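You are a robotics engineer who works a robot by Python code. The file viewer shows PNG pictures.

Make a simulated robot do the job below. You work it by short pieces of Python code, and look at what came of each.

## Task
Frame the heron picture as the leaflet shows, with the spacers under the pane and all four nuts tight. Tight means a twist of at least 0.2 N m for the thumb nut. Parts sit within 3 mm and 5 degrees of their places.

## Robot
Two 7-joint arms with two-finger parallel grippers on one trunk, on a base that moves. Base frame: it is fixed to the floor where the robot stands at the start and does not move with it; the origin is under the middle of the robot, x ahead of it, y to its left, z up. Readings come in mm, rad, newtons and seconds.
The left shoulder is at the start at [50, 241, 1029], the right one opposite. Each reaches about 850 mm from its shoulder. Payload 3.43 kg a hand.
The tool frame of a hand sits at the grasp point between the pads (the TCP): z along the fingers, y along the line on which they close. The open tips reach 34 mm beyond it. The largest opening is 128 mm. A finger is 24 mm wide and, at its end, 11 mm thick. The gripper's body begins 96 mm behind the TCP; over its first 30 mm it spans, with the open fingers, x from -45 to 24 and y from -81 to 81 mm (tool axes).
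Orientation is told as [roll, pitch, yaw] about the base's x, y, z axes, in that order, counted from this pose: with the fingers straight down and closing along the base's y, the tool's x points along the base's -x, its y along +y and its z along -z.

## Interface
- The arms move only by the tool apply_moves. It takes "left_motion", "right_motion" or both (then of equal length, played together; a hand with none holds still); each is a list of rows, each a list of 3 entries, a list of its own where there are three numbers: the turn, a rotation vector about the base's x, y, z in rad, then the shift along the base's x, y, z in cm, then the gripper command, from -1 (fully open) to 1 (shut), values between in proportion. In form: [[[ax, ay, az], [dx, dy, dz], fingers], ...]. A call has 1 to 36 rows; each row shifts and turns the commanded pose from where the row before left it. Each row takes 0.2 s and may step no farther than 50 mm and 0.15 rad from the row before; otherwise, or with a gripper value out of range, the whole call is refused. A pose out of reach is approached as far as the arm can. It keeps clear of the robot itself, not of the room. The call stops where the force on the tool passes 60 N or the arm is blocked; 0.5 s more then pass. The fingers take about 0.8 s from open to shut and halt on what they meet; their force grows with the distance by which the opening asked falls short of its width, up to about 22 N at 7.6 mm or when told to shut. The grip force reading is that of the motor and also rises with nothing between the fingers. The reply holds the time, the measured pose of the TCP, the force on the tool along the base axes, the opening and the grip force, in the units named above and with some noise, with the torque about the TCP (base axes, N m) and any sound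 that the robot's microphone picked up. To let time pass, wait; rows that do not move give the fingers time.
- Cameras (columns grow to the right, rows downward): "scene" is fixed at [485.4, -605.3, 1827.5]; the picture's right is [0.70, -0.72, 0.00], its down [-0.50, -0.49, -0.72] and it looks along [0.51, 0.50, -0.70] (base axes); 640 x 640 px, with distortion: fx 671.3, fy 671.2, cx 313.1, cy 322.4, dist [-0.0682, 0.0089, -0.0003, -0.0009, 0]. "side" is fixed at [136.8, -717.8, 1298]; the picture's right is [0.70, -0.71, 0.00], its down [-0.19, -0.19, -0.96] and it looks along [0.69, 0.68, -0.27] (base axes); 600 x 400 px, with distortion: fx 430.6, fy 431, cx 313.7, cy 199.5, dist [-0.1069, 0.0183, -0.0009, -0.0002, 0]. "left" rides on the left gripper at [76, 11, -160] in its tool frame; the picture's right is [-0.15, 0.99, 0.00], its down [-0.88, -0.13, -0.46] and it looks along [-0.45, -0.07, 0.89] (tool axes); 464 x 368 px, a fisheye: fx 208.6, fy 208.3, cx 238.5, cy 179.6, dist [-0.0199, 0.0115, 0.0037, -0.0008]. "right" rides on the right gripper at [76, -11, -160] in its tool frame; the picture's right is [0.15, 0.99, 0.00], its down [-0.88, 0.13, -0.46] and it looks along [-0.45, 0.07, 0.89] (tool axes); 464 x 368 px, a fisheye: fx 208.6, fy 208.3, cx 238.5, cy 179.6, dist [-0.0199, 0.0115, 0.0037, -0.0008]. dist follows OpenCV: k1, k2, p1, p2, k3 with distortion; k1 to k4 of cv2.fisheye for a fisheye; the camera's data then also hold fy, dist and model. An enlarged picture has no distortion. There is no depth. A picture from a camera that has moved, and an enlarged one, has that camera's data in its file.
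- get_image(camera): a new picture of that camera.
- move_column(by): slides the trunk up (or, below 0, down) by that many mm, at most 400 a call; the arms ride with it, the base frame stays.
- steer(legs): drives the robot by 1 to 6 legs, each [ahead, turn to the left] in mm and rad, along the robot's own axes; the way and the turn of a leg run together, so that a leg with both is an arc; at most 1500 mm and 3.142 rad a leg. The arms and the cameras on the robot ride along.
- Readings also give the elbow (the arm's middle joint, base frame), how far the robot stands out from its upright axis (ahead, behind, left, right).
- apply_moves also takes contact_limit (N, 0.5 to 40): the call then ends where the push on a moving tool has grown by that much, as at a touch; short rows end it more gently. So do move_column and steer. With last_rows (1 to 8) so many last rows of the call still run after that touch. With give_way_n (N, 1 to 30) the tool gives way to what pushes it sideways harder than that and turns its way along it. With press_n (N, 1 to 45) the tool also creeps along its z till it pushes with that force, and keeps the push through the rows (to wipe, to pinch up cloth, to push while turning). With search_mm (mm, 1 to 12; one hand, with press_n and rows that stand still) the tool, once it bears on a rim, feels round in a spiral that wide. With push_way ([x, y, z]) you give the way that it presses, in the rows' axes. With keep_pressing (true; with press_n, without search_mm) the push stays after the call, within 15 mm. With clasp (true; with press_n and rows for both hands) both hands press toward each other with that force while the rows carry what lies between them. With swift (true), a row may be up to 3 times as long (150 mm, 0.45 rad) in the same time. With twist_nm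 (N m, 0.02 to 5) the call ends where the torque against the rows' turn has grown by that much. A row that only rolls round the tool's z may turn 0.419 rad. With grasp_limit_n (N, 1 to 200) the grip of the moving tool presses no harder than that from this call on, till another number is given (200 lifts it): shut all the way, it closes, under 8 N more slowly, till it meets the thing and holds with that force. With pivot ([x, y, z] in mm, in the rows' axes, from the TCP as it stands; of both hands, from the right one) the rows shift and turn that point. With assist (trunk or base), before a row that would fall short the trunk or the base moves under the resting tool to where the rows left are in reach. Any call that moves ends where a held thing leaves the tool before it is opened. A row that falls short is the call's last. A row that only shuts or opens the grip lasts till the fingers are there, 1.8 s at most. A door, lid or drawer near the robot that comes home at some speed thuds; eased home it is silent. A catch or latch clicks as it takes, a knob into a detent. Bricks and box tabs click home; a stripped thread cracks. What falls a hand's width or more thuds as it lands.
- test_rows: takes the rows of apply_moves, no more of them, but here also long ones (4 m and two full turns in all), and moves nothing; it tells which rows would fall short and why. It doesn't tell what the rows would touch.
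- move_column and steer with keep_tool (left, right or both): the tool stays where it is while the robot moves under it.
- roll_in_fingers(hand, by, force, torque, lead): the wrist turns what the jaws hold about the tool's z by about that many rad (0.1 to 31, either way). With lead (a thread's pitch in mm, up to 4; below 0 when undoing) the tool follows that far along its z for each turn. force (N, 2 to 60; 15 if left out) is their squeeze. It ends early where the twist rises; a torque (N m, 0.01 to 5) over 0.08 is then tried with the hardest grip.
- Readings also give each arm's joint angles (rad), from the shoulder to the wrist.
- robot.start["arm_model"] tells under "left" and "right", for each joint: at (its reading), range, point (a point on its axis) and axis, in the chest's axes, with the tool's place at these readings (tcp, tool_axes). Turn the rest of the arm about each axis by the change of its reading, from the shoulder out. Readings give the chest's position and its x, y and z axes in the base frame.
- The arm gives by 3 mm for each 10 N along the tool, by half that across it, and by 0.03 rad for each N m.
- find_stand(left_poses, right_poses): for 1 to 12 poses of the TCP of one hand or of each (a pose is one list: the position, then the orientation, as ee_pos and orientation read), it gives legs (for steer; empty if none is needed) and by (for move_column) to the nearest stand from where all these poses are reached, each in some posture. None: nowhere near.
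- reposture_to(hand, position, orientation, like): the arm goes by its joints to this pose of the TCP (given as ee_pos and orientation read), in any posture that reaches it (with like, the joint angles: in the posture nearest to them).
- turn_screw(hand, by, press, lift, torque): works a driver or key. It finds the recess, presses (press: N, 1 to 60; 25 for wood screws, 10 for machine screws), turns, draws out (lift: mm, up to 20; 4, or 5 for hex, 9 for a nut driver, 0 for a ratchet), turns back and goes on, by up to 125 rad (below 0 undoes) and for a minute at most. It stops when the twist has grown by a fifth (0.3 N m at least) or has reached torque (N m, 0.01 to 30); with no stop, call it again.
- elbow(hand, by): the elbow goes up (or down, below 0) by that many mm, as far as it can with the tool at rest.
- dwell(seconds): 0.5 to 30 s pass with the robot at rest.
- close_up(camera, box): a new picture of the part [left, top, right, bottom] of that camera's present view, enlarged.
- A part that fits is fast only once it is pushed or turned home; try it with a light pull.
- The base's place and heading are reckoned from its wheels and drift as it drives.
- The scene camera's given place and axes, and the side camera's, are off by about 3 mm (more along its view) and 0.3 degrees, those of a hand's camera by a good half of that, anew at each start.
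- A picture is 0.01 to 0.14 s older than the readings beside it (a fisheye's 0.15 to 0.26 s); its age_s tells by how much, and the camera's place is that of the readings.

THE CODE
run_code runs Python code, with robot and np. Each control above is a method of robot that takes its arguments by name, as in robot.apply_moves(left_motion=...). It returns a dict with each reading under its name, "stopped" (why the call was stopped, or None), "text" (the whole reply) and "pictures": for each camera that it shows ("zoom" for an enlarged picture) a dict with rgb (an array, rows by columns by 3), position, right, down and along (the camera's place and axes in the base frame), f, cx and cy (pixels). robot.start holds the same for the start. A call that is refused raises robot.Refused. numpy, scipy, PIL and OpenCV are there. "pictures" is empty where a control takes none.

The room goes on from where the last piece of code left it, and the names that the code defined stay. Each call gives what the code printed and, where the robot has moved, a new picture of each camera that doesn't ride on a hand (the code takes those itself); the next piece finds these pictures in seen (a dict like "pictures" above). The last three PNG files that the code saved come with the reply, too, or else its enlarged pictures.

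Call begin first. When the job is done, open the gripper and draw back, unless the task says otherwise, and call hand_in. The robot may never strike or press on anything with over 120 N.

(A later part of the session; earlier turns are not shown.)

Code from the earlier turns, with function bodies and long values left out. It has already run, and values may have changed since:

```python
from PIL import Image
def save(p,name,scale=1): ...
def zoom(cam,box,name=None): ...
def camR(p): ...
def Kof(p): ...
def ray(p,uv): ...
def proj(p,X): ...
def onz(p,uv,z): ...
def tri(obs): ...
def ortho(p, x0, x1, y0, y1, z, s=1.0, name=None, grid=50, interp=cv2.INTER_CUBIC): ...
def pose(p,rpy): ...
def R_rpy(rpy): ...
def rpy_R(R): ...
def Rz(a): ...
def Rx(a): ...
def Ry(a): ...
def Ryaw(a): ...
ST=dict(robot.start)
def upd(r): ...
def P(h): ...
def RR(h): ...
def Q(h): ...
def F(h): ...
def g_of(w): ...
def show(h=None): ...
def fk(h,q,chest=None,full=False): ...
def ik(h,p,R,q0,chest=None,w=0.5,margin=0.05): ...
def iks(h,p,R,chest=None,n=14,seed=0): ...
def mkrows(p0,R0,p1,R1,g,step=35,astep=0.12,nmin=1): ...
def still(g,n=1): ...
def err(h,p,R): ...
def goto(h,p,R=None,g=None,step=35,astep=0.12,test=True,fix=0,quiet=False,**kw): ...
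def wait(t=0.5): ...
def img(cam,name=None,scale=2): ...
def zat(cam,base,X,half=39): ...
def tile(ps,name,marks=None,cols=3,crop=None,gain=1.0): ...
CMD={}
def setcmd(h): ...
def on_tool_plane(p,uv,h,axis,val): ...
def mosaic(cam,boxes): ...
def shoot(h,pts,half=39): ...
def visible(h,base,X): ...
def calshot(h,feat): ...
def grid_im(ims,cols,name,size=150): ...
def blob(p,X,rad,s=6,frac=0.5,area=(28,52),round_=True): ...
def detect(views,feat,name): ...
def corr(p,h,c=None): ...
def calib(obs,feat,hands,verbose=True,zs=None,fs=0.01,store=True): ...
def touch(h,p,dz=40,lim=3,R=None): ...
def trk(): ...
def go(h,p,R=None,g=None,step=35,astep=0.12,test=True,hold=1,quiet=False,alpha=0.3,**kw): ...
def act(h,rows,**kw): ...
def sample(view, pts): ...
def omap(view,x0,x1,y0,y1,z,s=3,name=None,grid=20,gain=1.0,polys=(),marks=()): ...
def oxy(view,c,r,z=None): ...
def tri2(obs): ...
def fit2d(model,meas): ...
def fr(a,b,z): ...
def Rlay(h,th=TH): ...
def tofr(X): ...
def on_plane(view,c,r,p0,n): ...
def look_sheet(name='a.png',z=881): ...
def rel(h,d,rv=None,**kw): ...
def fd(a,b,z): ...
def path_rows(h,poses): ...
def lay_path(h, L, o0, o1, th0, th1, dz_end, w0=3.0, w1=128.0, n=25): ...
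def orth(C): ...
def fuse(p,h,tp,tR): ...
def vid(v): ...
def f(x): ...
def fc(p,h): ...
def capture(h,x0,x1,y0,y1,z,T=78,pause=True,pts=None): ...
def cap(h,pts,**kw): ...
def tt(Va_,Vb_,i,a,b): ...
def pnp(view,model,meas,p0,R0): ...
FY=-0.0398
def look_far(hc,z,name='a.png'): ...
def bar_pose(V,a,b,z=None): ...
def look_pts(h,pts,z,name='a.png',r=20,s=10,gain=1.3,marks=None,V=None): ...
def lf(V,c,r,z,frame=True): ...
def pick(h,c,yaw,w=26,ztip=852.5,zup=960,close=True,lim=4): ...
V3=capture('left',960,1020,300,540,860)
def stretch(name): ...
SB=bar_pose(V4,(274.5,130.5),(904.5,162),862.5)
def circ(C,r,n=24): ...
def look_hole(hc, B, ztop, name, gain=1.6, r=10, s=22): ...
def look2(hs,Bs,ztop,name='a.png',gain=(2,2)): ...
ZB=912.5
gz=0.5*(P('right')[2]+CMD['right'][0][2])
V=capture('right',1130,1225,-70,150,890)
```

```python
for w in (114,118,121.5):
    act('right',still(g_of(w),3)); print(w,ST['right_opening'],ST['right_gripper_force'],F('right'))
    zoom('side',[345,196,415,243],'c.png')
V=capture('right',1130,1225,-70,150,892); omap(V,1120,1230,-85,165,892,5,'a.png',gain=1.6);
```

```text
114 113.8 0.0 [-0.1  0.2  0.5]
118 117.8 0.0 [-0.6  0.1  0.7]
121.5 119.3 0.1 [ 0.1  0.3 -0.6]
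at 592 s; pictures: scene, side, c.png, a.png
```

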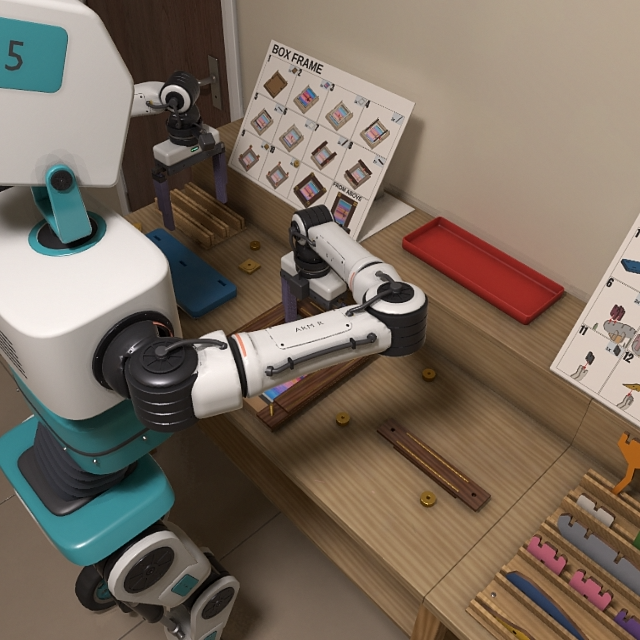

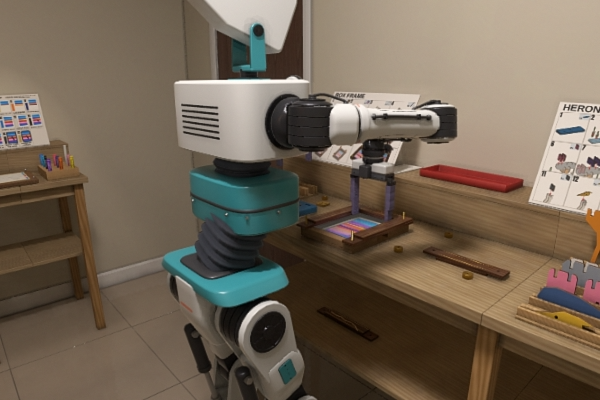

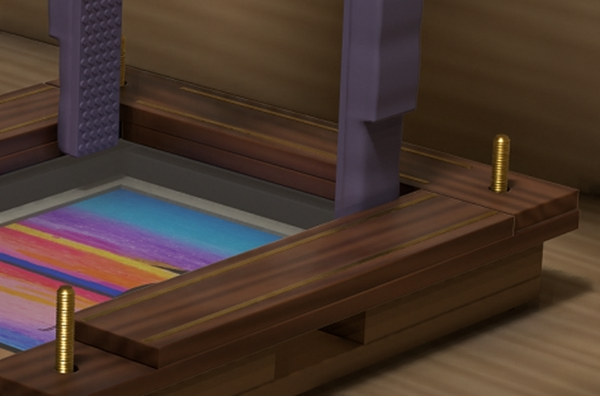

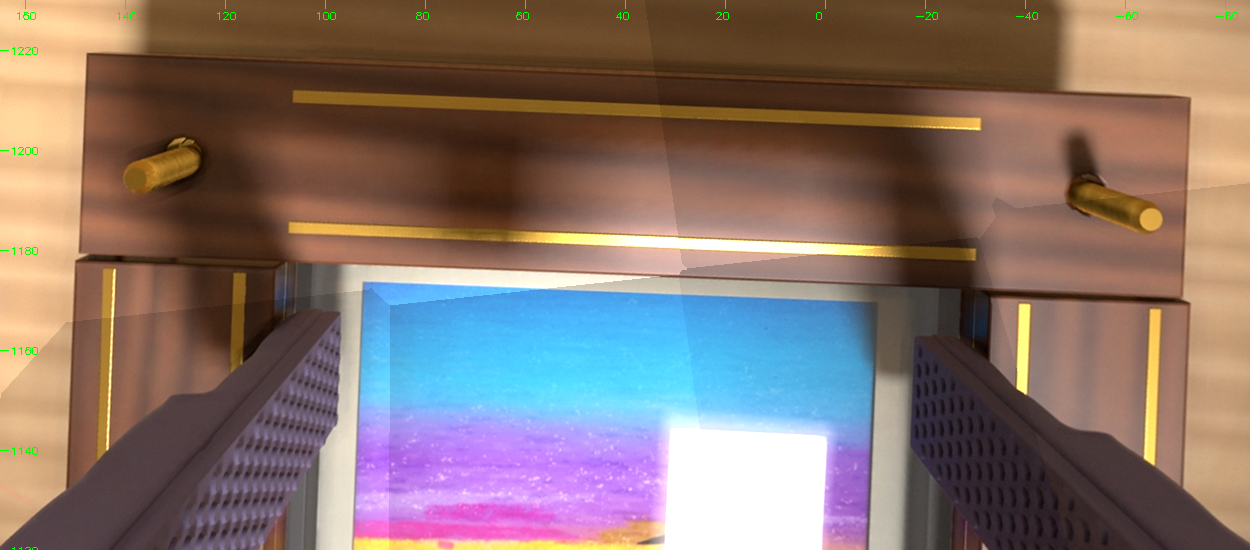

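```python
act('right',still(g_of(100),3)); rel('right',[0,0,20],step=8)
go('right',fr(-72,0,935),step=25,alpha=0.5)
go('right',fr(-72,0,915),step=4,contact_limit=3)
for w in (114,118,121.2):
    act('right',still(g_of(w),3)); print(w,ST['right_opening'],ST['right_gripper_force'],F('right'))
act('right',still(g_of(100),3)); rel('right',[0,0,20],step=8); rel('right',[20,0,60])
go('right',[1080,-230,1000],Ryaw(-4.0),g=g_of(54),quiet=True)
pick('right',SB[0],SB[1],w=54,ztip=852); print(Q('right'))
gz=0.5*(P('right')[2]+CMD['right'][0][2])
rel('right',[0,0,30],step=8); rel('right',[0,0,60],step=15)
print(robot.test_rows(right_motion=mkrows(*CMD['right'],fr(-115,0,gz+85),Ryaw(np.pi/2+FY),1.))['text'])
for o in iks('right',fr(-115,0,gz+60),Ryaw(np.pi/2+FY))[:3]: print(o)
```

```text
right at [1150.1   39.3  935.6] err [ 0.78  0.5  -0.56] [-0.7 -0.2  0.9] mrad F [-0.2 -0.5  0.1] open 99.7
right at [1006.1   46.8  932.9] err [ 1.06 -1.1   2.1 ] [-0.6  1.8  2.9] mrad F [-0.6  0.2 -0.1] open 99.7
right at [1005.5   45.5  915.4] err [ 1.66  0.2  -0.4 ] [-0.4 -1.1 -0.5] mrad F [-0.1  0.5  0.5] open 99.7
114 113.7 0.1 [-0.1 -1.   0.2]
118 117.5 0.1 [0.3 0.9 0.2]
121.2 119.4 0.1 [-0.6 -1.6  0.2]
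right at [1007.8   45.2  935. ] err [-1.14  0.44  0.12] [ 1.7 -0.9 -0.4] mrad F [ 0.4 -0.2 -0.2] open 99.4
right at [1027.4   44.7  994.6] err [-0.74  0.94  0.52] [ 1.7 -0.9  1.6] mrad F [0.3 0.2 0.3] open 99.4
right at [1092.5 -298.5  886.9] err [ 0.55  0.15 -0.9 ] [-1.9  2.1 -3.2] mrad F [-0.3 -0.2 -1.2] open 53.8
grip 39.5 22.4 [ 0.1 -0.7  0.2] [1092.4 -298.5  886.7]
[ 1.34  1.32 -1.56  1.82 -1.68  1.38  2.09]
right at [1091.9 -297.2  917. ] err [ 0.98 -1.2  -0.73] [ 2.4 -3.7 -0.2] mrad F [-0.2  0.1 -0.3] open 39.5
right at [1093.2 -297.2  975.7] err [-0.32 -1.2   0.57] [ 2.3 -5.7 -0.2] mrad F [-0.5 -0.8 -0.7] open 39.5
every row is in reach
(0.16873360739406884, array([ 1.79,  0.42, -1.87,  2.34, -1.57,  1.28, -2.83]), array([1021.28, -235.3 , 1267.77]))
(0.05000000000012417, array([ 1.07,  0.42, -1.24,  2.34, -1.85,  1.96, -2.92]), array([ 994.76, -231.6 , 1074.43]))
at 616 s; pictures: scene, side
```

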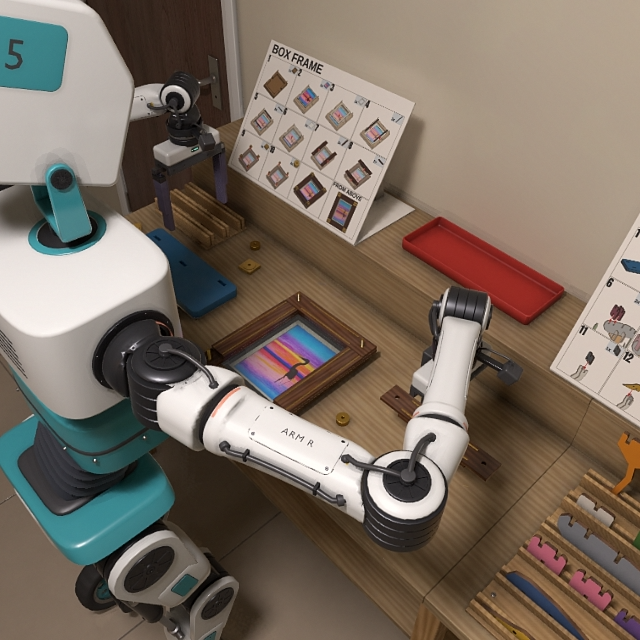

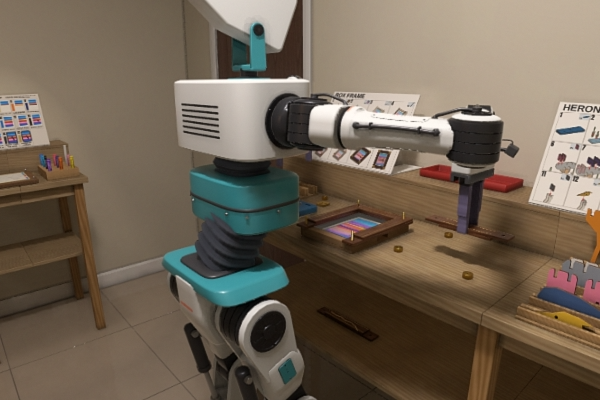

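```python
go('right',[1093,-280,gz+90],Ryaw(np.pi),quiet=True); go('right',[1080,-200,gz+90],Ryaw(-np.pi/2+FY),quiet=True); print(Q('right'))
go('right',fr(-95,0,gz+85),Ryaw(-np.pi/2+FY))
go('right',fr(-115,0,gz+75),step=10)
go('right',fr(-115,0,gz+60),step=5,contact_limit=3,alpha=0.5); print(Q('right'))
Vs=look2(['right'],[fr(-115,90,ZB)],923,gain=(1.8,))
V=capture('right',930,1220,-40,165,900); omap(V,925,1230,-80,175,892.5,3.5,'b.png',gain=1.3); zoom('side',[325,205,385,245],'c.png');
```

```text
[ 1.47  1.21 -1.41  2.06 -1.58  1.64 -0.72]
right at [982.2  44.9 969.4] err [1.98 1.71 2.09] [-2.   0.1  0.4] mrad F [-1.2  0.1  0. ] open 39.5
right at [963.9  47.3 960.6] err [0.29 0.11 0.88] [-0.4  0.   0.3] mrad F [-0.9  0.8 -0.7] open 39.5
right at [962.4  48.4 945.5] err [ 1.79 -0.99  0.99] [-0.3  0.   0.2] mrad F [ 0.2 -0.6 -0.7] open 39.5
[ 1.41  0.47 -1.52  2.33 -1.7   1.65  0.29]
right cam [ 954.39  124.74 1104.93] bolt-top shift px (col,row) if aligned [15.1 16.1]
at 629 s; pictures: scene, side, a.png, b.png, c.png
```

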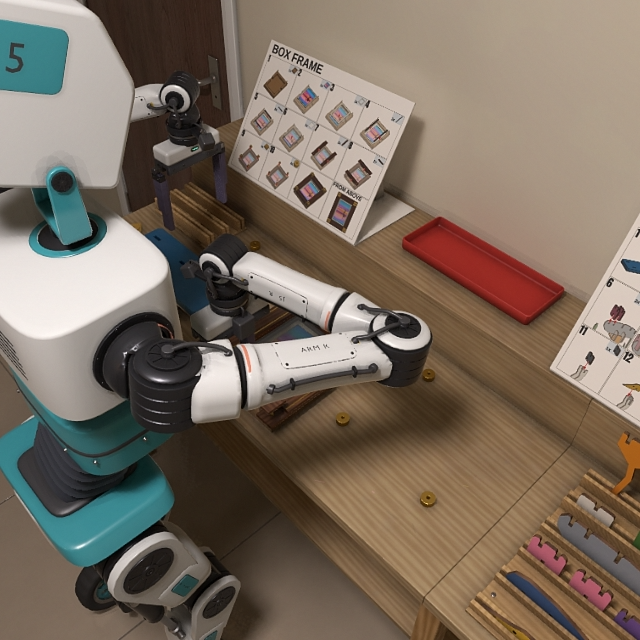

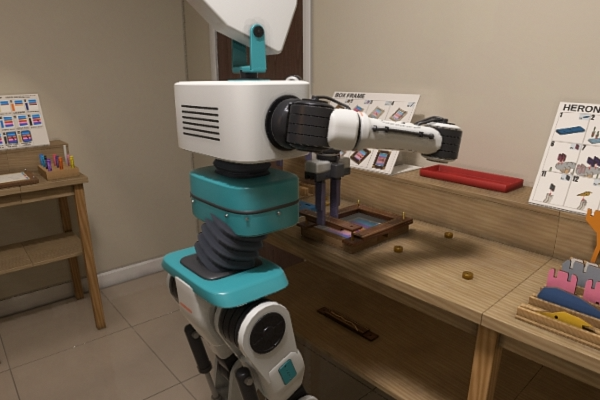

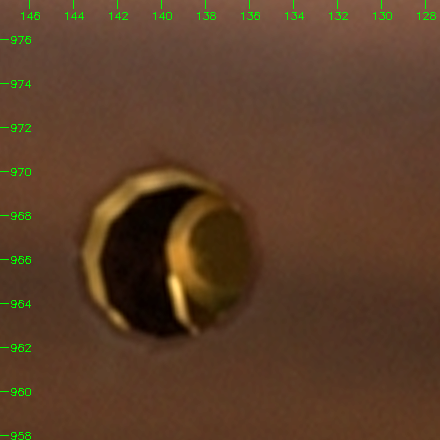

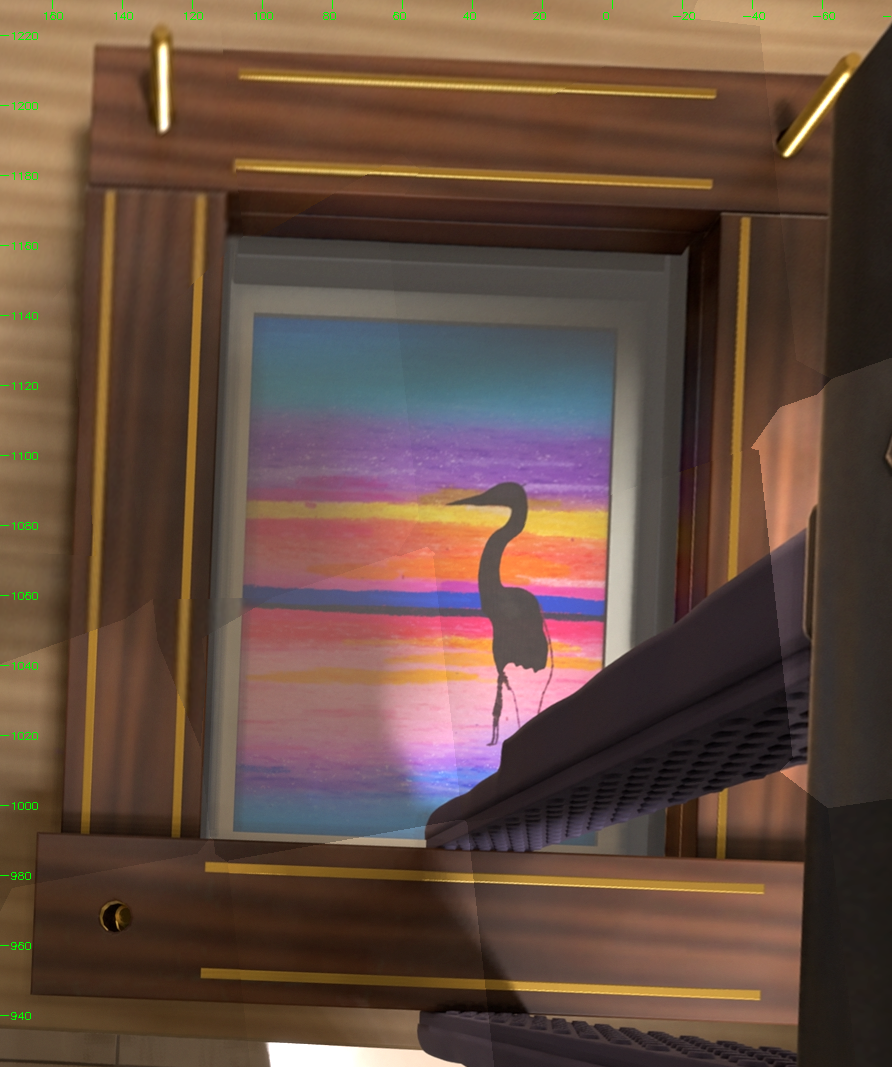

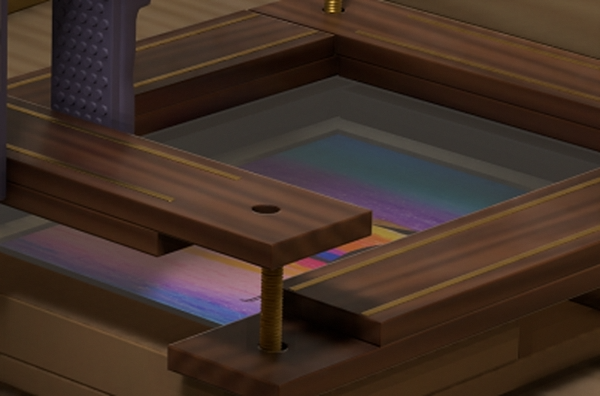

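```python
rel('right',[0.9,-1.9,-0.3])
Vs=look2(['right'],[fr(-115,90,ZB)],922.5,gain=(1.8,)); zoom('side',[325,205,385,245],'c.png');
```

```text
right at [965.4  47.3 945.8] err [-1.2  -1.3  -0.11] [-0.2 -2.  -1.9] mrad F [ 0.1 -1.2 -1. ] open 39.5
right cam [ 956.64  122.44 1104.98] bolt-top shift px (col,row) if aligned [17.  12.7]
at 630 s; pictures: scene, side, a.png, c.png
```

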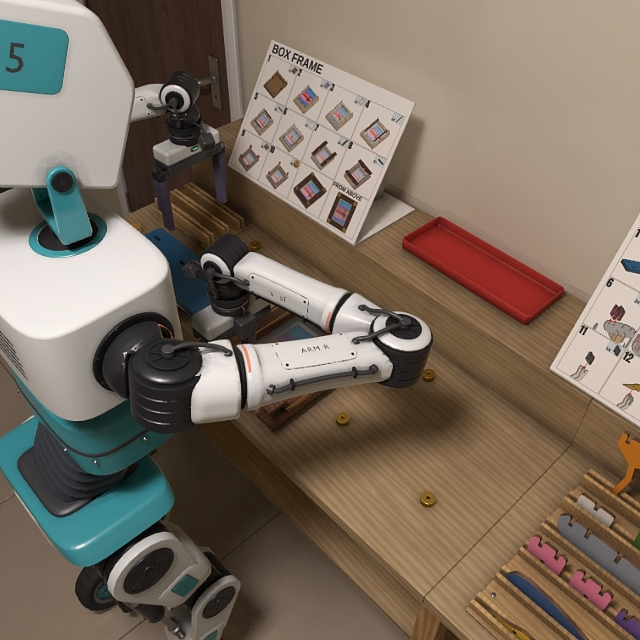

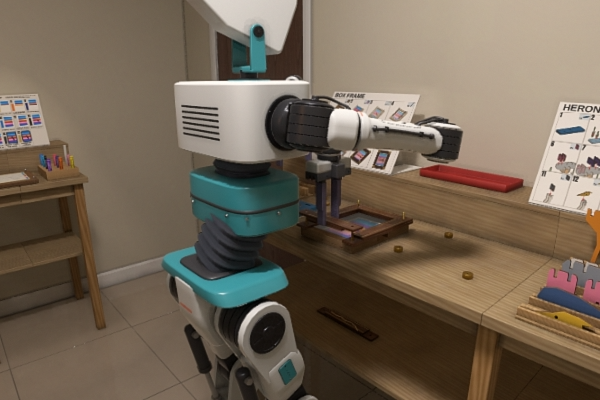

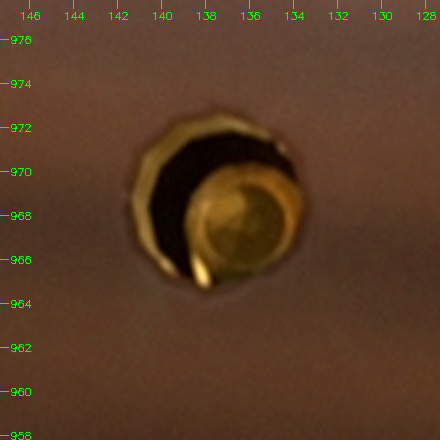

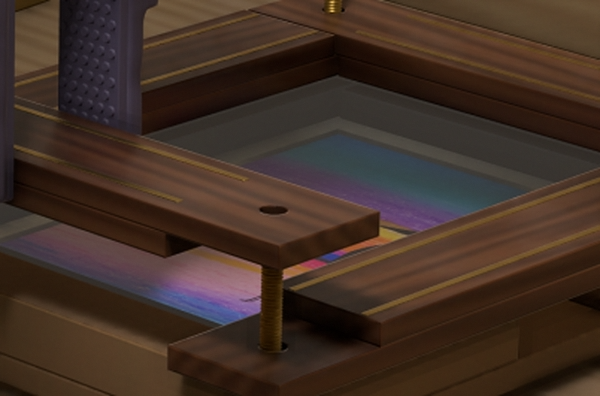

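```python
r=rel('right',[-0.5,-0.4,-9],step=1,contact_limit=3); show('right')
Vs=look2(['right'],[fr(-115,90,ZB)],P('right')[2]-gz+863,gain=(1.8,)); zoom('side',[325,205,385,245],'c.png')
if not r['stopped']:
    r=rel('right',[0,0,-26],step=1.2,contact_limit=4); show('right'); print('expected',gz+29)
    zoom('side',[295,195,385,255],'c.png'); Vb_=look_pts('right',[fr(-110,88,892.5)],892.5,'b.png',gain=1.8,r=35,s=9,marks=[])
```

```text
right at [964.3  43.6 937.4] err [-0.6   2.   -0.71] [-0.1  0.  -1.9] mrad F [ 0.1 -0.4 -0.4] open 39.5
right p [964.3  43.6 937.4] rpy [0.0, 0.001, -1.609] F [ 0.1 -0.4 -0.4] T [0.0, 0.01, 0.0] open 39.5 gf 22.2 q [ 1.39  0.48 -1.54  2.33 -1.72  1.64  0.27] elb [1014.2, -250.7, 1156.2]
right cam [ 956.23  120.8  1097.02] bolt-top shift px (col,row) if aligned [2.8 1.9]
STOPPED: stopped in row 22 (right hand): the force on the tool changed by as much as was asked; the commanded pose now 
right at [964.3  46.2 915.8] err [-0.6  -0.6  -5.11] [-1.1  0.  -1.9] mrad F [-0.3  0.   0.4] open 39.5
right p [964.3  46.2 915.8] rpy [0.0, 0.002, -1.609] F [-0.3  0.   0.4] T [0.06, -0.01, 0.01] open 39.5 gf 21.8 q [ 1.35  0.48 -1.59  2.32 -1.8   1.61  0.26] elb [1012.1, -251.1, 1142.6]
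expected 915.485
at 639 s; pictures: scene, side, a.png, c.png, b.png
```

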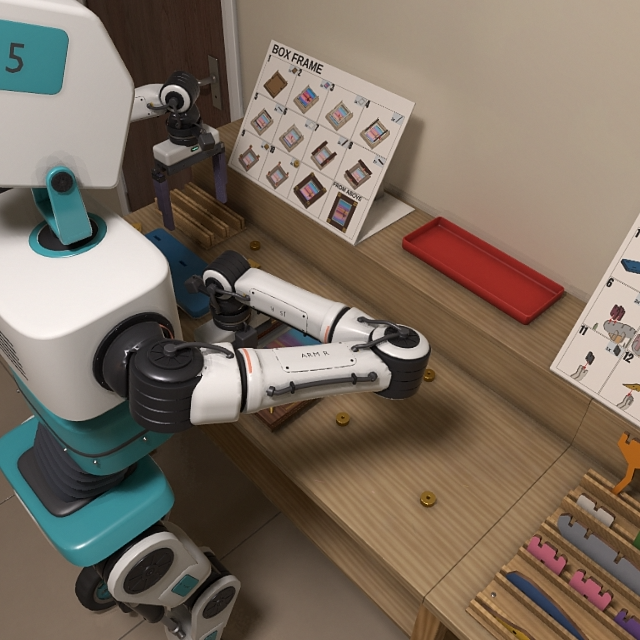

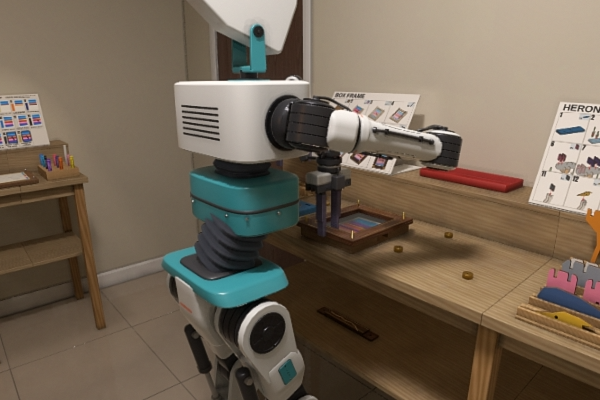

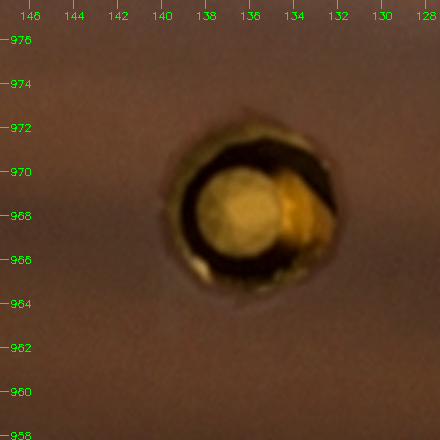

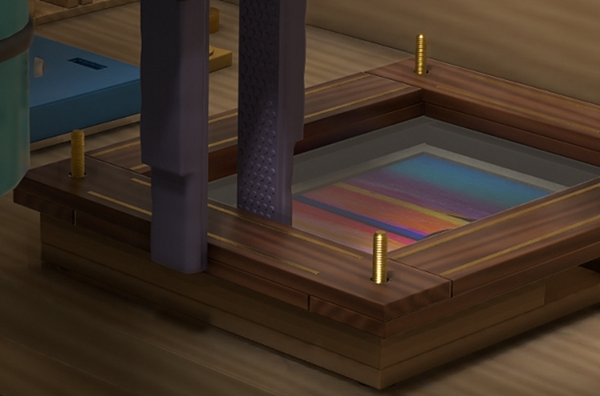

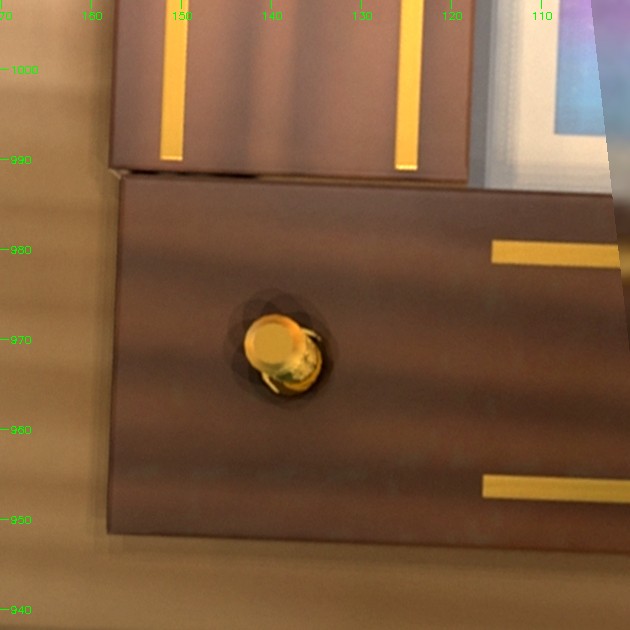

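```python
act('right',still(g_of(52),3)); rel('right',[0,0,20],step=6,contact_limit=4); rel('right',[20,0,70],g=-1)
go('right',[1085,-20,1030],Ryaw(-np.pi/2),quiet=True)
Vf=capture('right',940,1220,-70,160,892.5); omap(Vf,930,1230,-85,175,892.5,3.5,'a.png',gain=1.2)
go('right',[1080,-230,1030],Ryaw(-np.pi/2),quiet=True)
go('left',[1090,690,1000],Ryaw(np.pi/2),quiet=True)
V6=capture('left',1000,1160,595,665,858); omap(V6,990,1180,575,690,857,5,'b.png',gain=1.2)
go('left',[1240,420,1030],Ryaw(np.pi/2),quiet=True)
V7=capture('left',1200,1310,290,390,858); omap(V7,1190,1320,280,400,857,5,'c.png',gain=1.2);
```

```text
right at [964.7  45.2 936. ] err [-0.4  1.  -0.2] [0. 0. 0.] mrad F [-1.  -0.4  1.2] open 51.5
right at [ 982.6   47.  1004.7] err [ 1.7 -0.8  1.1] [-4.   1.2  1. ] mrad F [ 1.5  0.3 -0.3] open 128.0
at 653 s; pictures: scene, side, a.png, b.png, c.png
```

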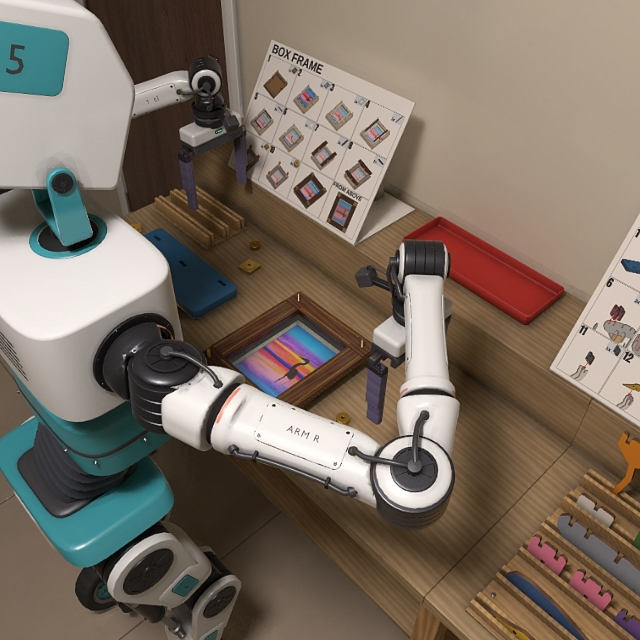

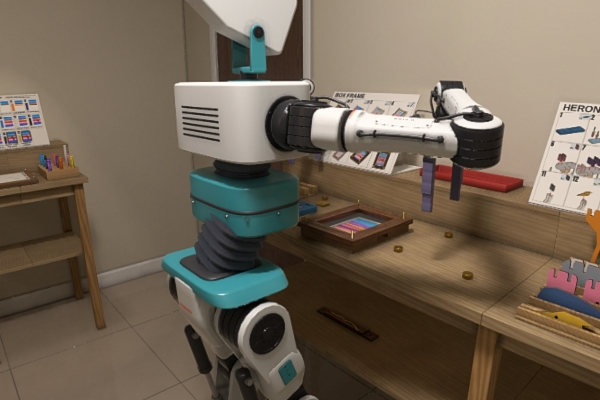

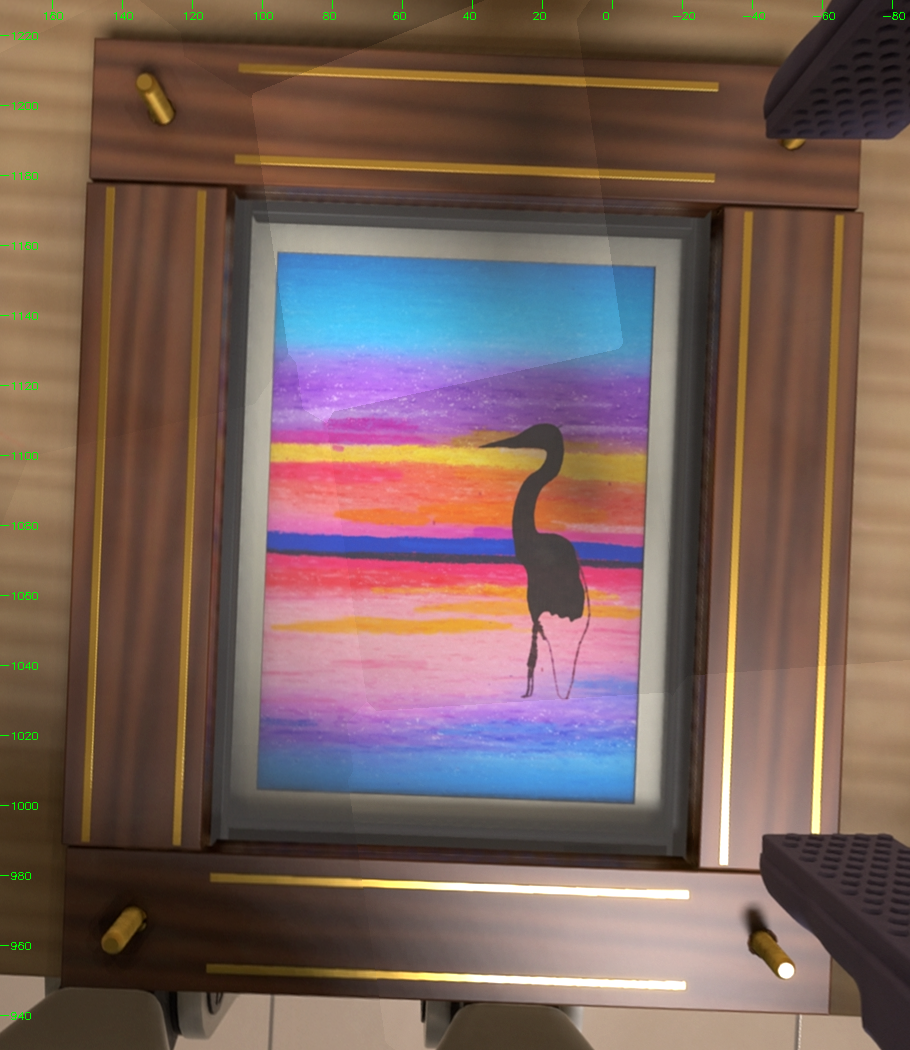

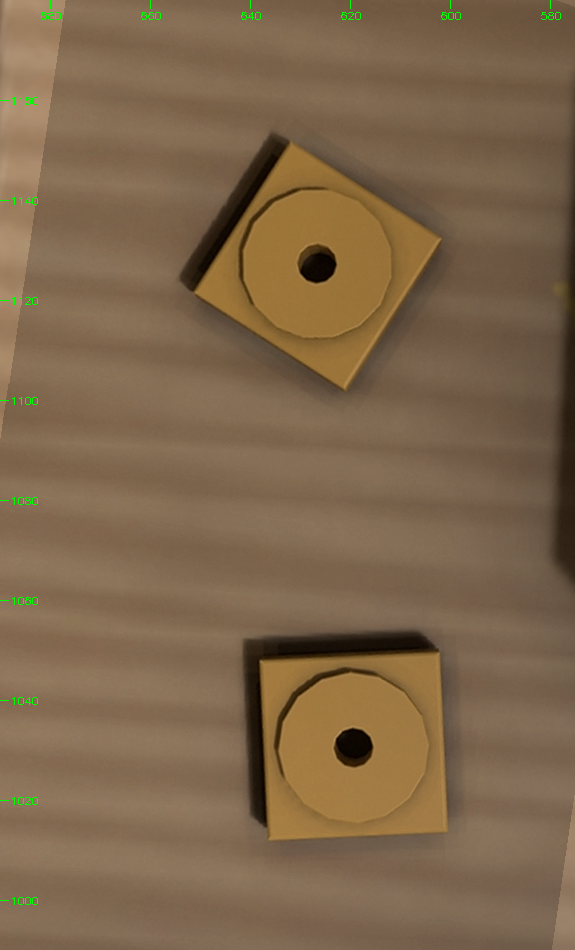

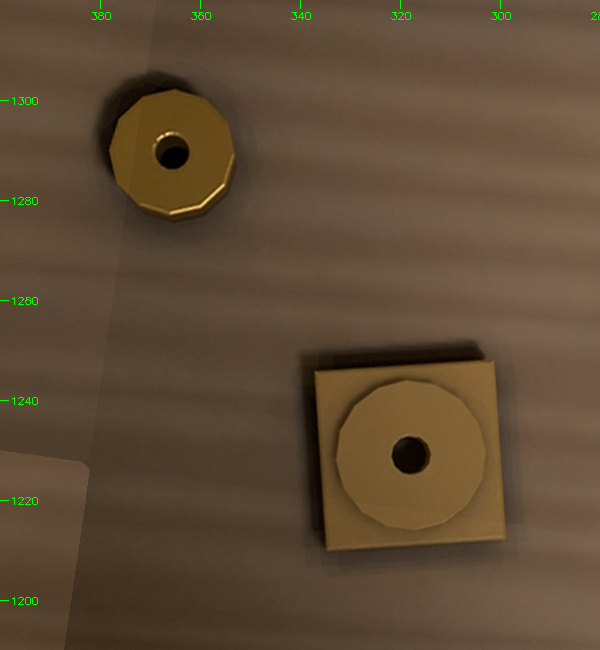

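```python
print([tofr(oxy(Vf,*q,912.5)) for q in [(146,82),(111,945),(786,970)]])
def plate_pose(V,cs,z=857):
    X=[oxy(V,*q,z) for q in cs]; c,th,sc,res=fit2d([(18,18),(18,-18),(-18,-18),(-18,18)],X); return np.r_[c,z],th,sc
PD=plate_pose(V6,[(291,142),(441,239),(346,389),(195,292)]);PC=plate_pose(V6,[(260,659),(440,651),(447,831),(269,839)])
PA=plate_pose(V7,[(315,372),(495,361),(506,538),(327,550)]);PB=plate_pose(V3,[(857,276),(993,316),(953,452),(817,411)])
NA=oxy(V7,172,151,860);print(PA,PB,PC,PD,NA)
def carry_plate(PL,a,b,yaw_pick,yaw_put):
    global gz
    go('left',[PL[0][0],PL[0][1],1000],Ryaw(PL[1]+yaw_pick),g=g_of(48),quiet=True)
    pick('left',PL[0],PL[1]+yaw_pick,w=48,ztip=851.5)
    gz=0.5*(P('left')[2]+CMD['left'][0][2])
    rel('left',[0,0,25],step=8,quiet=True); rel('left',[0,0,70],step=20,quiet=True)
    go('left',fr(a,b,gz+92),Ryaw(yaw_put+FY),quiet=True)
    go('left',fr(a,b,gz+76),step=8,alpha=0.5,quiet=True)
    go('left',fr(a,b,gz+65.5),step=4,contact_limit=3,alpha=0.5); print(Q('left'))
    return look2(['left'],[fr(a,b,ZB)],925.5,gain=(1.5,))
Vs=carry_plate(PA,115,-90,np.pi/2,np.pi/2)
save(Vs[0]['tiles'][0],'b.png')
```

```text
[array([115.07,  89.8 , 912.5 ]), array([-115.09,   89.97,  912.5 ]), array([-114.59,  -90.02,  912.5 ])]
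(array([1228.95,  317.85,  857.  ]), np.float64(0.06433685472319668), np.float64(0.993722580955687)) (array([988.87, 332.85, 857.  ]), np.float64(-0.28824354661577845), np.float64(0.9932387443069907)) (array([1031. ,  619.2,  857. ]), np.float64(0.044538771186232166), np.float64(0.9982121363396674)) (array([1126.9 ,  626.35,  857.  ]), np.float64(-0.5697380199634672), np.float64(0.9913067351783076)) [1289.23  365.38  860.  ]
left at [1229.8  317.9  885.6] err [-0.85 -0.05 -0.1 ] [ 5.1 -1.7  0.1] mrad F [-0.3 -0.3  0.2] open 47.5
grip 35.0 21.7 [ 0.2  0.4 -0.1] [1229.5  318.   885.4]
TEST: left hand would fall short: row 10, 11 (row 10: the arm would meet the robot's body; short by 4.0 mm and 0.0 rad; no clear posture reaches the last pose from here; it does with the base 100.0 mm ahead and 0.0 to the left; it does with the tool turned by [-0.192, -0.175, 0.0] rad about the base axes; with assist the robot looks for a place from which the rows are in reach)
Traceback (most recent call last):
  File "code107", line 18, in <module>
    Vs=carry_plate(PA,115,-90,np.pi/2,np.pi/2)
  File "code107", line 14, in carry_plate
    go('left',fr(a,b,gz+92),Ryaw(yaw_put+FY),quiet=True)
    ~~^^^^^^^^^^^^^^^^^^^^^^^^^^^^^^^^^^^^^^^^^^^^^^^^^^
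  File "code31", line 11, in go
    print('TEST:',t['text']); raise RuntimeError('would fall short')
                              ^^^^^^^^^^^^^^^^^^^^^^^^^^^^^^^^^^^^^^
RuntimeError: would fall short
at 664 s; pictures: scene, side
```

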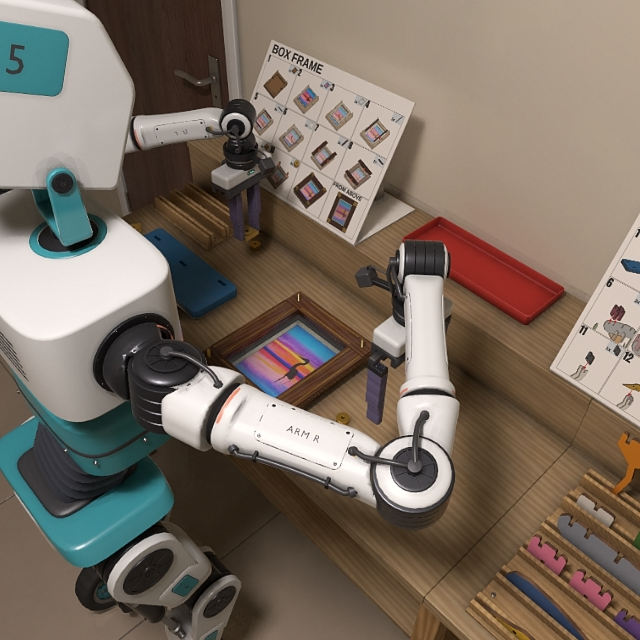

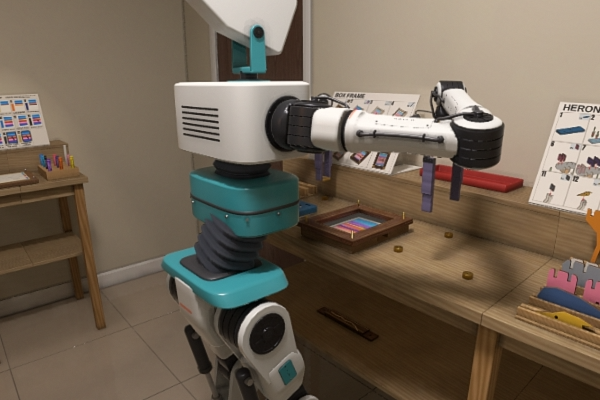

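```python
go('right',[1080,-380,1040],Ryaw(-np.pi*0.75),quiet=True)
for a,b in ((115,-90),(-115,-90)):
  for yw in (np.pi/2,np.pi):
    rows=mkrows(*CMD['left'],fr(a,b,gz+92),Ryaw(yw+FY),1.)+mkrows(fr(a,b,gz+92),Ryaw(yw+FY),fr(a,b,gz+40),Ryaw(yw+FY),1.)
    print(a,b,yw,robot.test_rows(left_motion=rows)['text'])
    print(iks('left',fr(a,b,gz+45),Ryaw(yw+FY),n=6)[:1])
```

```text
115 -90 1.5707963267948966 left hand would fall short: row 10, 11 (row 10: the arm would meet the robot's body; short by 4.0 mm and 0.0 rad; no clear posture reaches the last pose from here; it does with the base 100.0 mm ahead and 0.0 to the left; it does with the tool turned by [-0.192, -0.175, 0.0] rad about the base axes; with assist the robot looks for a place from which the rows are in reach)
[]
115 -90 3.141592653589793 left hand would fall short: row 12, 13 (row 12: the arm would meet the robot's body; short by 9.0 mm and 0.035 rad; no clear posture reaches the last pose from here; it does with the base 100.0 mm ahead and 0.0 to the left; it does with the tool turned by [-0.192, -0.175, 0.0] rad about the base axes; with assist the robot looks for a place from which the rows are in reach)
[]
-115 -90 1.5707963267948966 every row is in reach
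[(0.050000036977982054, array([ 1.8 , -0.35, -1.84,  1.58, -1.35,  1.23,  0.29]), array([1033.92,  232.92, 1262.31]))]
-115 -90 3.141592653589793 every row is in reach
[(0.05000000000001936, array([ 1.8 , -0.35, -1.84,  1.58, -1.35,  1.23,  1.86]), array([1034.01,  232.91, 1261.88]))]
at 666 s; pictures: scene, side
```

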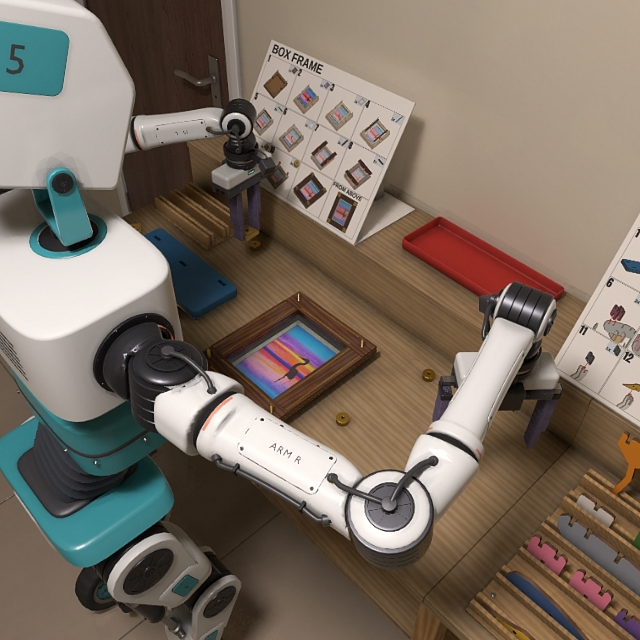

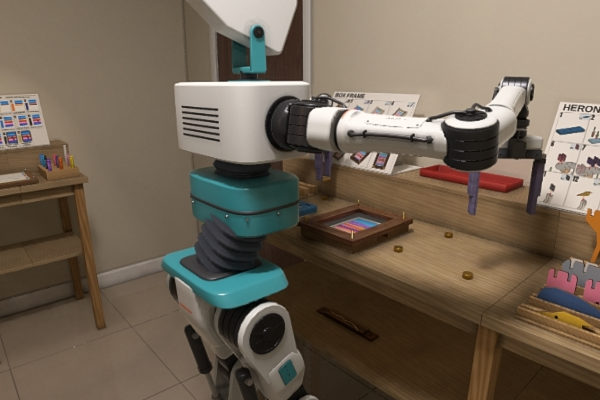

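```python
def over_bolt(h,a,b,yaw,H=65.5,top=10):
    go(h,fr(a,b,gz+92),Ryaw(yaw+FY),quiet=True)
    go(h,fr(a,b,gz+H+10),step=8,alpha=0.5,quiet=True)
    go(h,fr(a,b,gz+H),step=4,contact_limit=3,alpha=0.5); print(Q(h))
    return look_pl(h,a,b,850+H+top)
def look_pl(h,a,b,ztop,gain=1.5):
    Vs=look2([h],[fr(a,b,ZB)],ztop,gain=(gain,)); V=Vs[0]
    C=fr(a,b,ztop); im=omap(V,C[0]-25,C[0]+25,C[1]-25,C[1]+25,ztop,8.8,grid=10,gain=gain)
    Image.fromarray(np.hstack([V['im'],im[:440,:440]])).save('a.png'); return V
V=over_bolt('left',115,90,np.pi/2)
```

```text
left at [1198.1  127.9  951.1] err [-0.51  0.28 -0.14] [-1.   1.8 -0.7] mrad F [-0.1 -0.1 -0.8] open 35.0
[ 1.4   0.19 -1.37  1.36 -1.78  1.7  -0.43]
left cam [1180.45   50.08 1109.73] bolt-top shift px (col,row) if aligned [113.3  24.9]
at 670 s; pictures: scene, side, a.png
```

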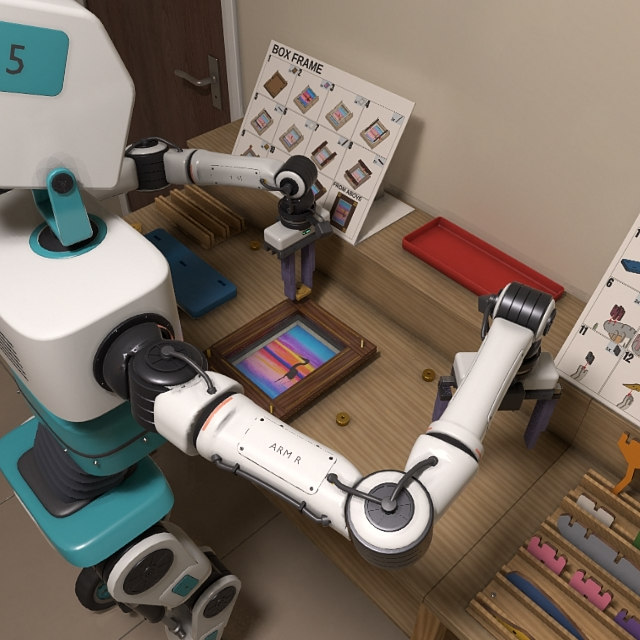

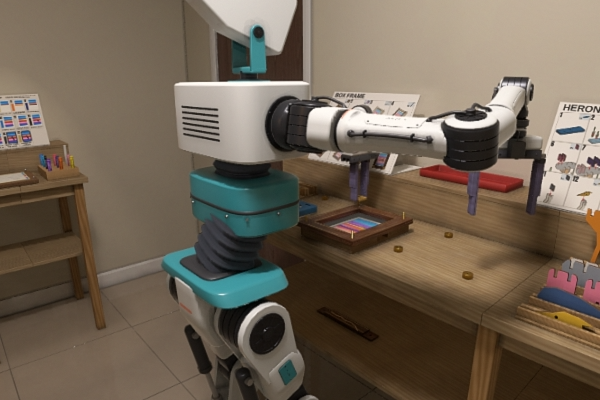

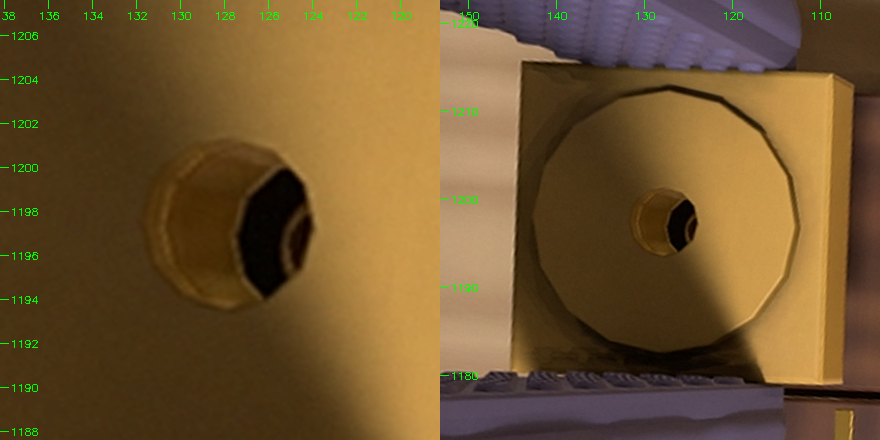

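```python
def seat(h,d=(0,0),expect=None,w=46,lim=4):
    r=rel(h,[d[0],d[1],-8],step=1,contact_limit=3)
    if r['stopped']: print('stopped early',P(h)[2]-gz); return False
    r=rel(h,[0,0,-19],step=1.2,contact_limit=lim); print('height',P(h)[2]-gz,'expected',expect)
    if abs(P(h)[2]-gz-expect)>2: return False
    act(h,still(g_of(w),3)); rel(h,[0,0,15],step=5,contact_limit=4,quiet=True); rel(h,[0,0,60],quiet=True); return True
ok=seat('left',(0,0.2),43); print(ok)
V=look_pts('left',[fr(115,90,900)],900,gain=1.3,r=35,s=7)
```

```text
left at [1196.8  127.5  944.1] err [ 1.04  0.74 -1.07] [-0.6 -1.1 -0.4] mrad F [-0.6  0.8  0.6] open 35.0
STOPPED: stopped in row 14 (left hand): the force on the tool changed by as much as was asked; the commanded pose now l
left at [1197.6  128.6  928.8] err [ 0.24 -0.36 -4.77] [-0.5  0.9 -0.3] mrad F [ 0.6 -0.3  0.3] open 35.0
height 43.335000000000036 expected 43
True
at 680 s; pictures: scene, side, a.png
```

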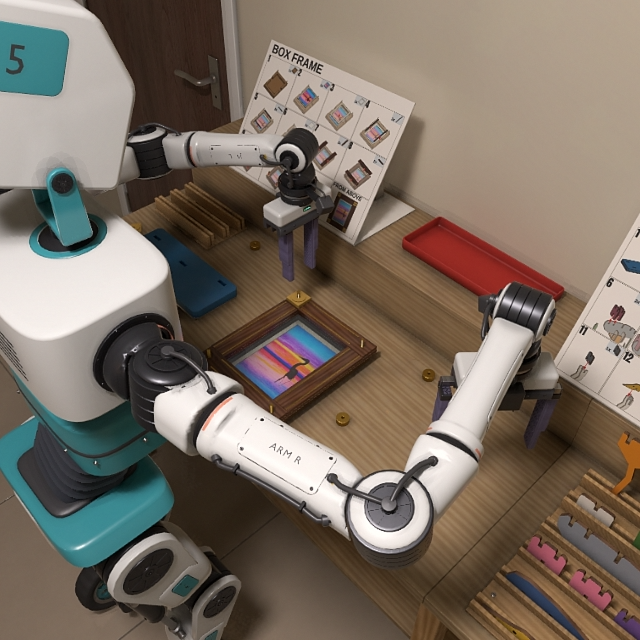

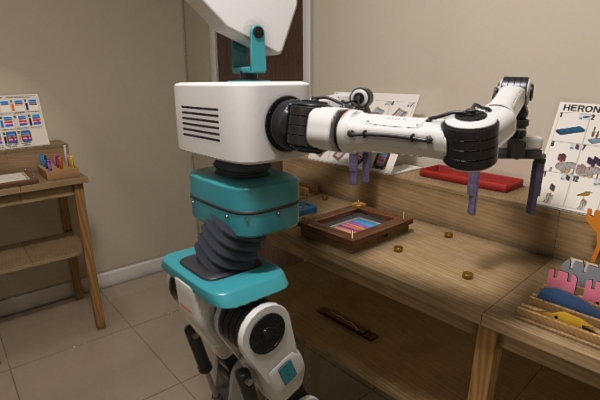

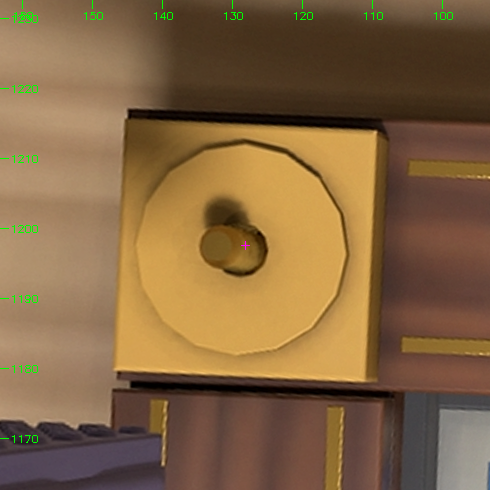

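```python
for p in ([1050,205],[1110,205],[1260,60],[1265,100]): print(p,iks('right',[p[0],p[1],885],Ryaw(-np.pi/2),n=6)[:1],iks('left',[p[0],p[1],885],Ryaw(np.pi/2),n=6)[:1])
def fetch(h,c,yaw,w=48,ztip=851.5):
    global gz
    go(h,[c[0],c[1],1000],Ryaw(yaw),g=g_of(w),quiet=True)
    pick(h,c,yaw,w=w,ztip=ztip)
    gz=0.5*(P(h)[2]+CMD[h][0][2])
    rel(h,[0,0,25],step=8,quiet=True); rel(h,[0,0,70],step=20,quiet=True)
fetch('left',PB[0],PB[1]+np.pi/2)
V=over_bolt('left',-115,90,np.pi/2)
```

```text
[1050, 205] [(0.3698322616505242, array([ 1.31, -0.03, -1.58,  1.61, -1.84,  1.58,  0.03]), array([1040.64,  -95.47, 1122.38]))] [(0.4284888223515235, array([ 1.8 ,  0.43, -2.11,  2.08, -1.59,  1.09,  0.07]), array([1048.48,  471.62, 1260.06]))]
[1110, 205] [(0.3443252847989483, array([ 1.32, -0.06, -1.54,  1.39, -1.82,  1.57, -0.17]), array([1041.4 ,  -87.62, 1127.43]))] [(0.6419244927713752, array([ 1.63,  0.48, -1.9 ,  1.87, -1.62,  1.26, -0.14]), array([1048.86,  484.87, 1212.53]))]
[1260, 60] [(0.4957476526788877, array([ 1.62,  0.09, -1.99,  1.01, -1.3 ,  1.25, -0.75]), array([1050.95, -136.72, 1210.46]))] [(0.19602545549655048, array([ 1.35, -0.21, -1.39,  0.63, -1.88,  1.52, -0.71]), array([1050.09,  274.5 , 1140.93]))]
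[1265, 100] [(0.3940836810331507, array([ 1.34, -0.01, -1.4 ,  0.86, -1.86,  1.55, -0.76]), array([1044.  , -103.4 , 1134.41]))] [(0.3452823938386058, array([ 1.34, -0.06, -1.4 ,  0.8 , -1.87,  1.54, -0.69]), array([1059.96,  319.55, 1135.78]))]
left at [990.2 331.6 885.6] err [-1.33  1.25 -0.1 ] [-1.6  1.5 -1.4] mrad F [ 0.5 -0.7 -0.3] open 48.0
grip 35.0 22.1 [ 0.   0.4 -0.1] [990.1 331.5 885.5]
left at [966.9 136.6 951.6] err [ 0.87  0.74 -0.59] [-0.8 -2.4  2.4] mrad F [ 1.3 -0.8  0.2] open 35.0
[ 1.42  0.27 -1.49  2.2  -1.67  1.69  0.35]
left cam [ 950.37   59.9  1109.9 ] bolt-top shift px (col,row) if aligned [112.2  25.2]
at 696 s; pictures: scene, side, a.png
```

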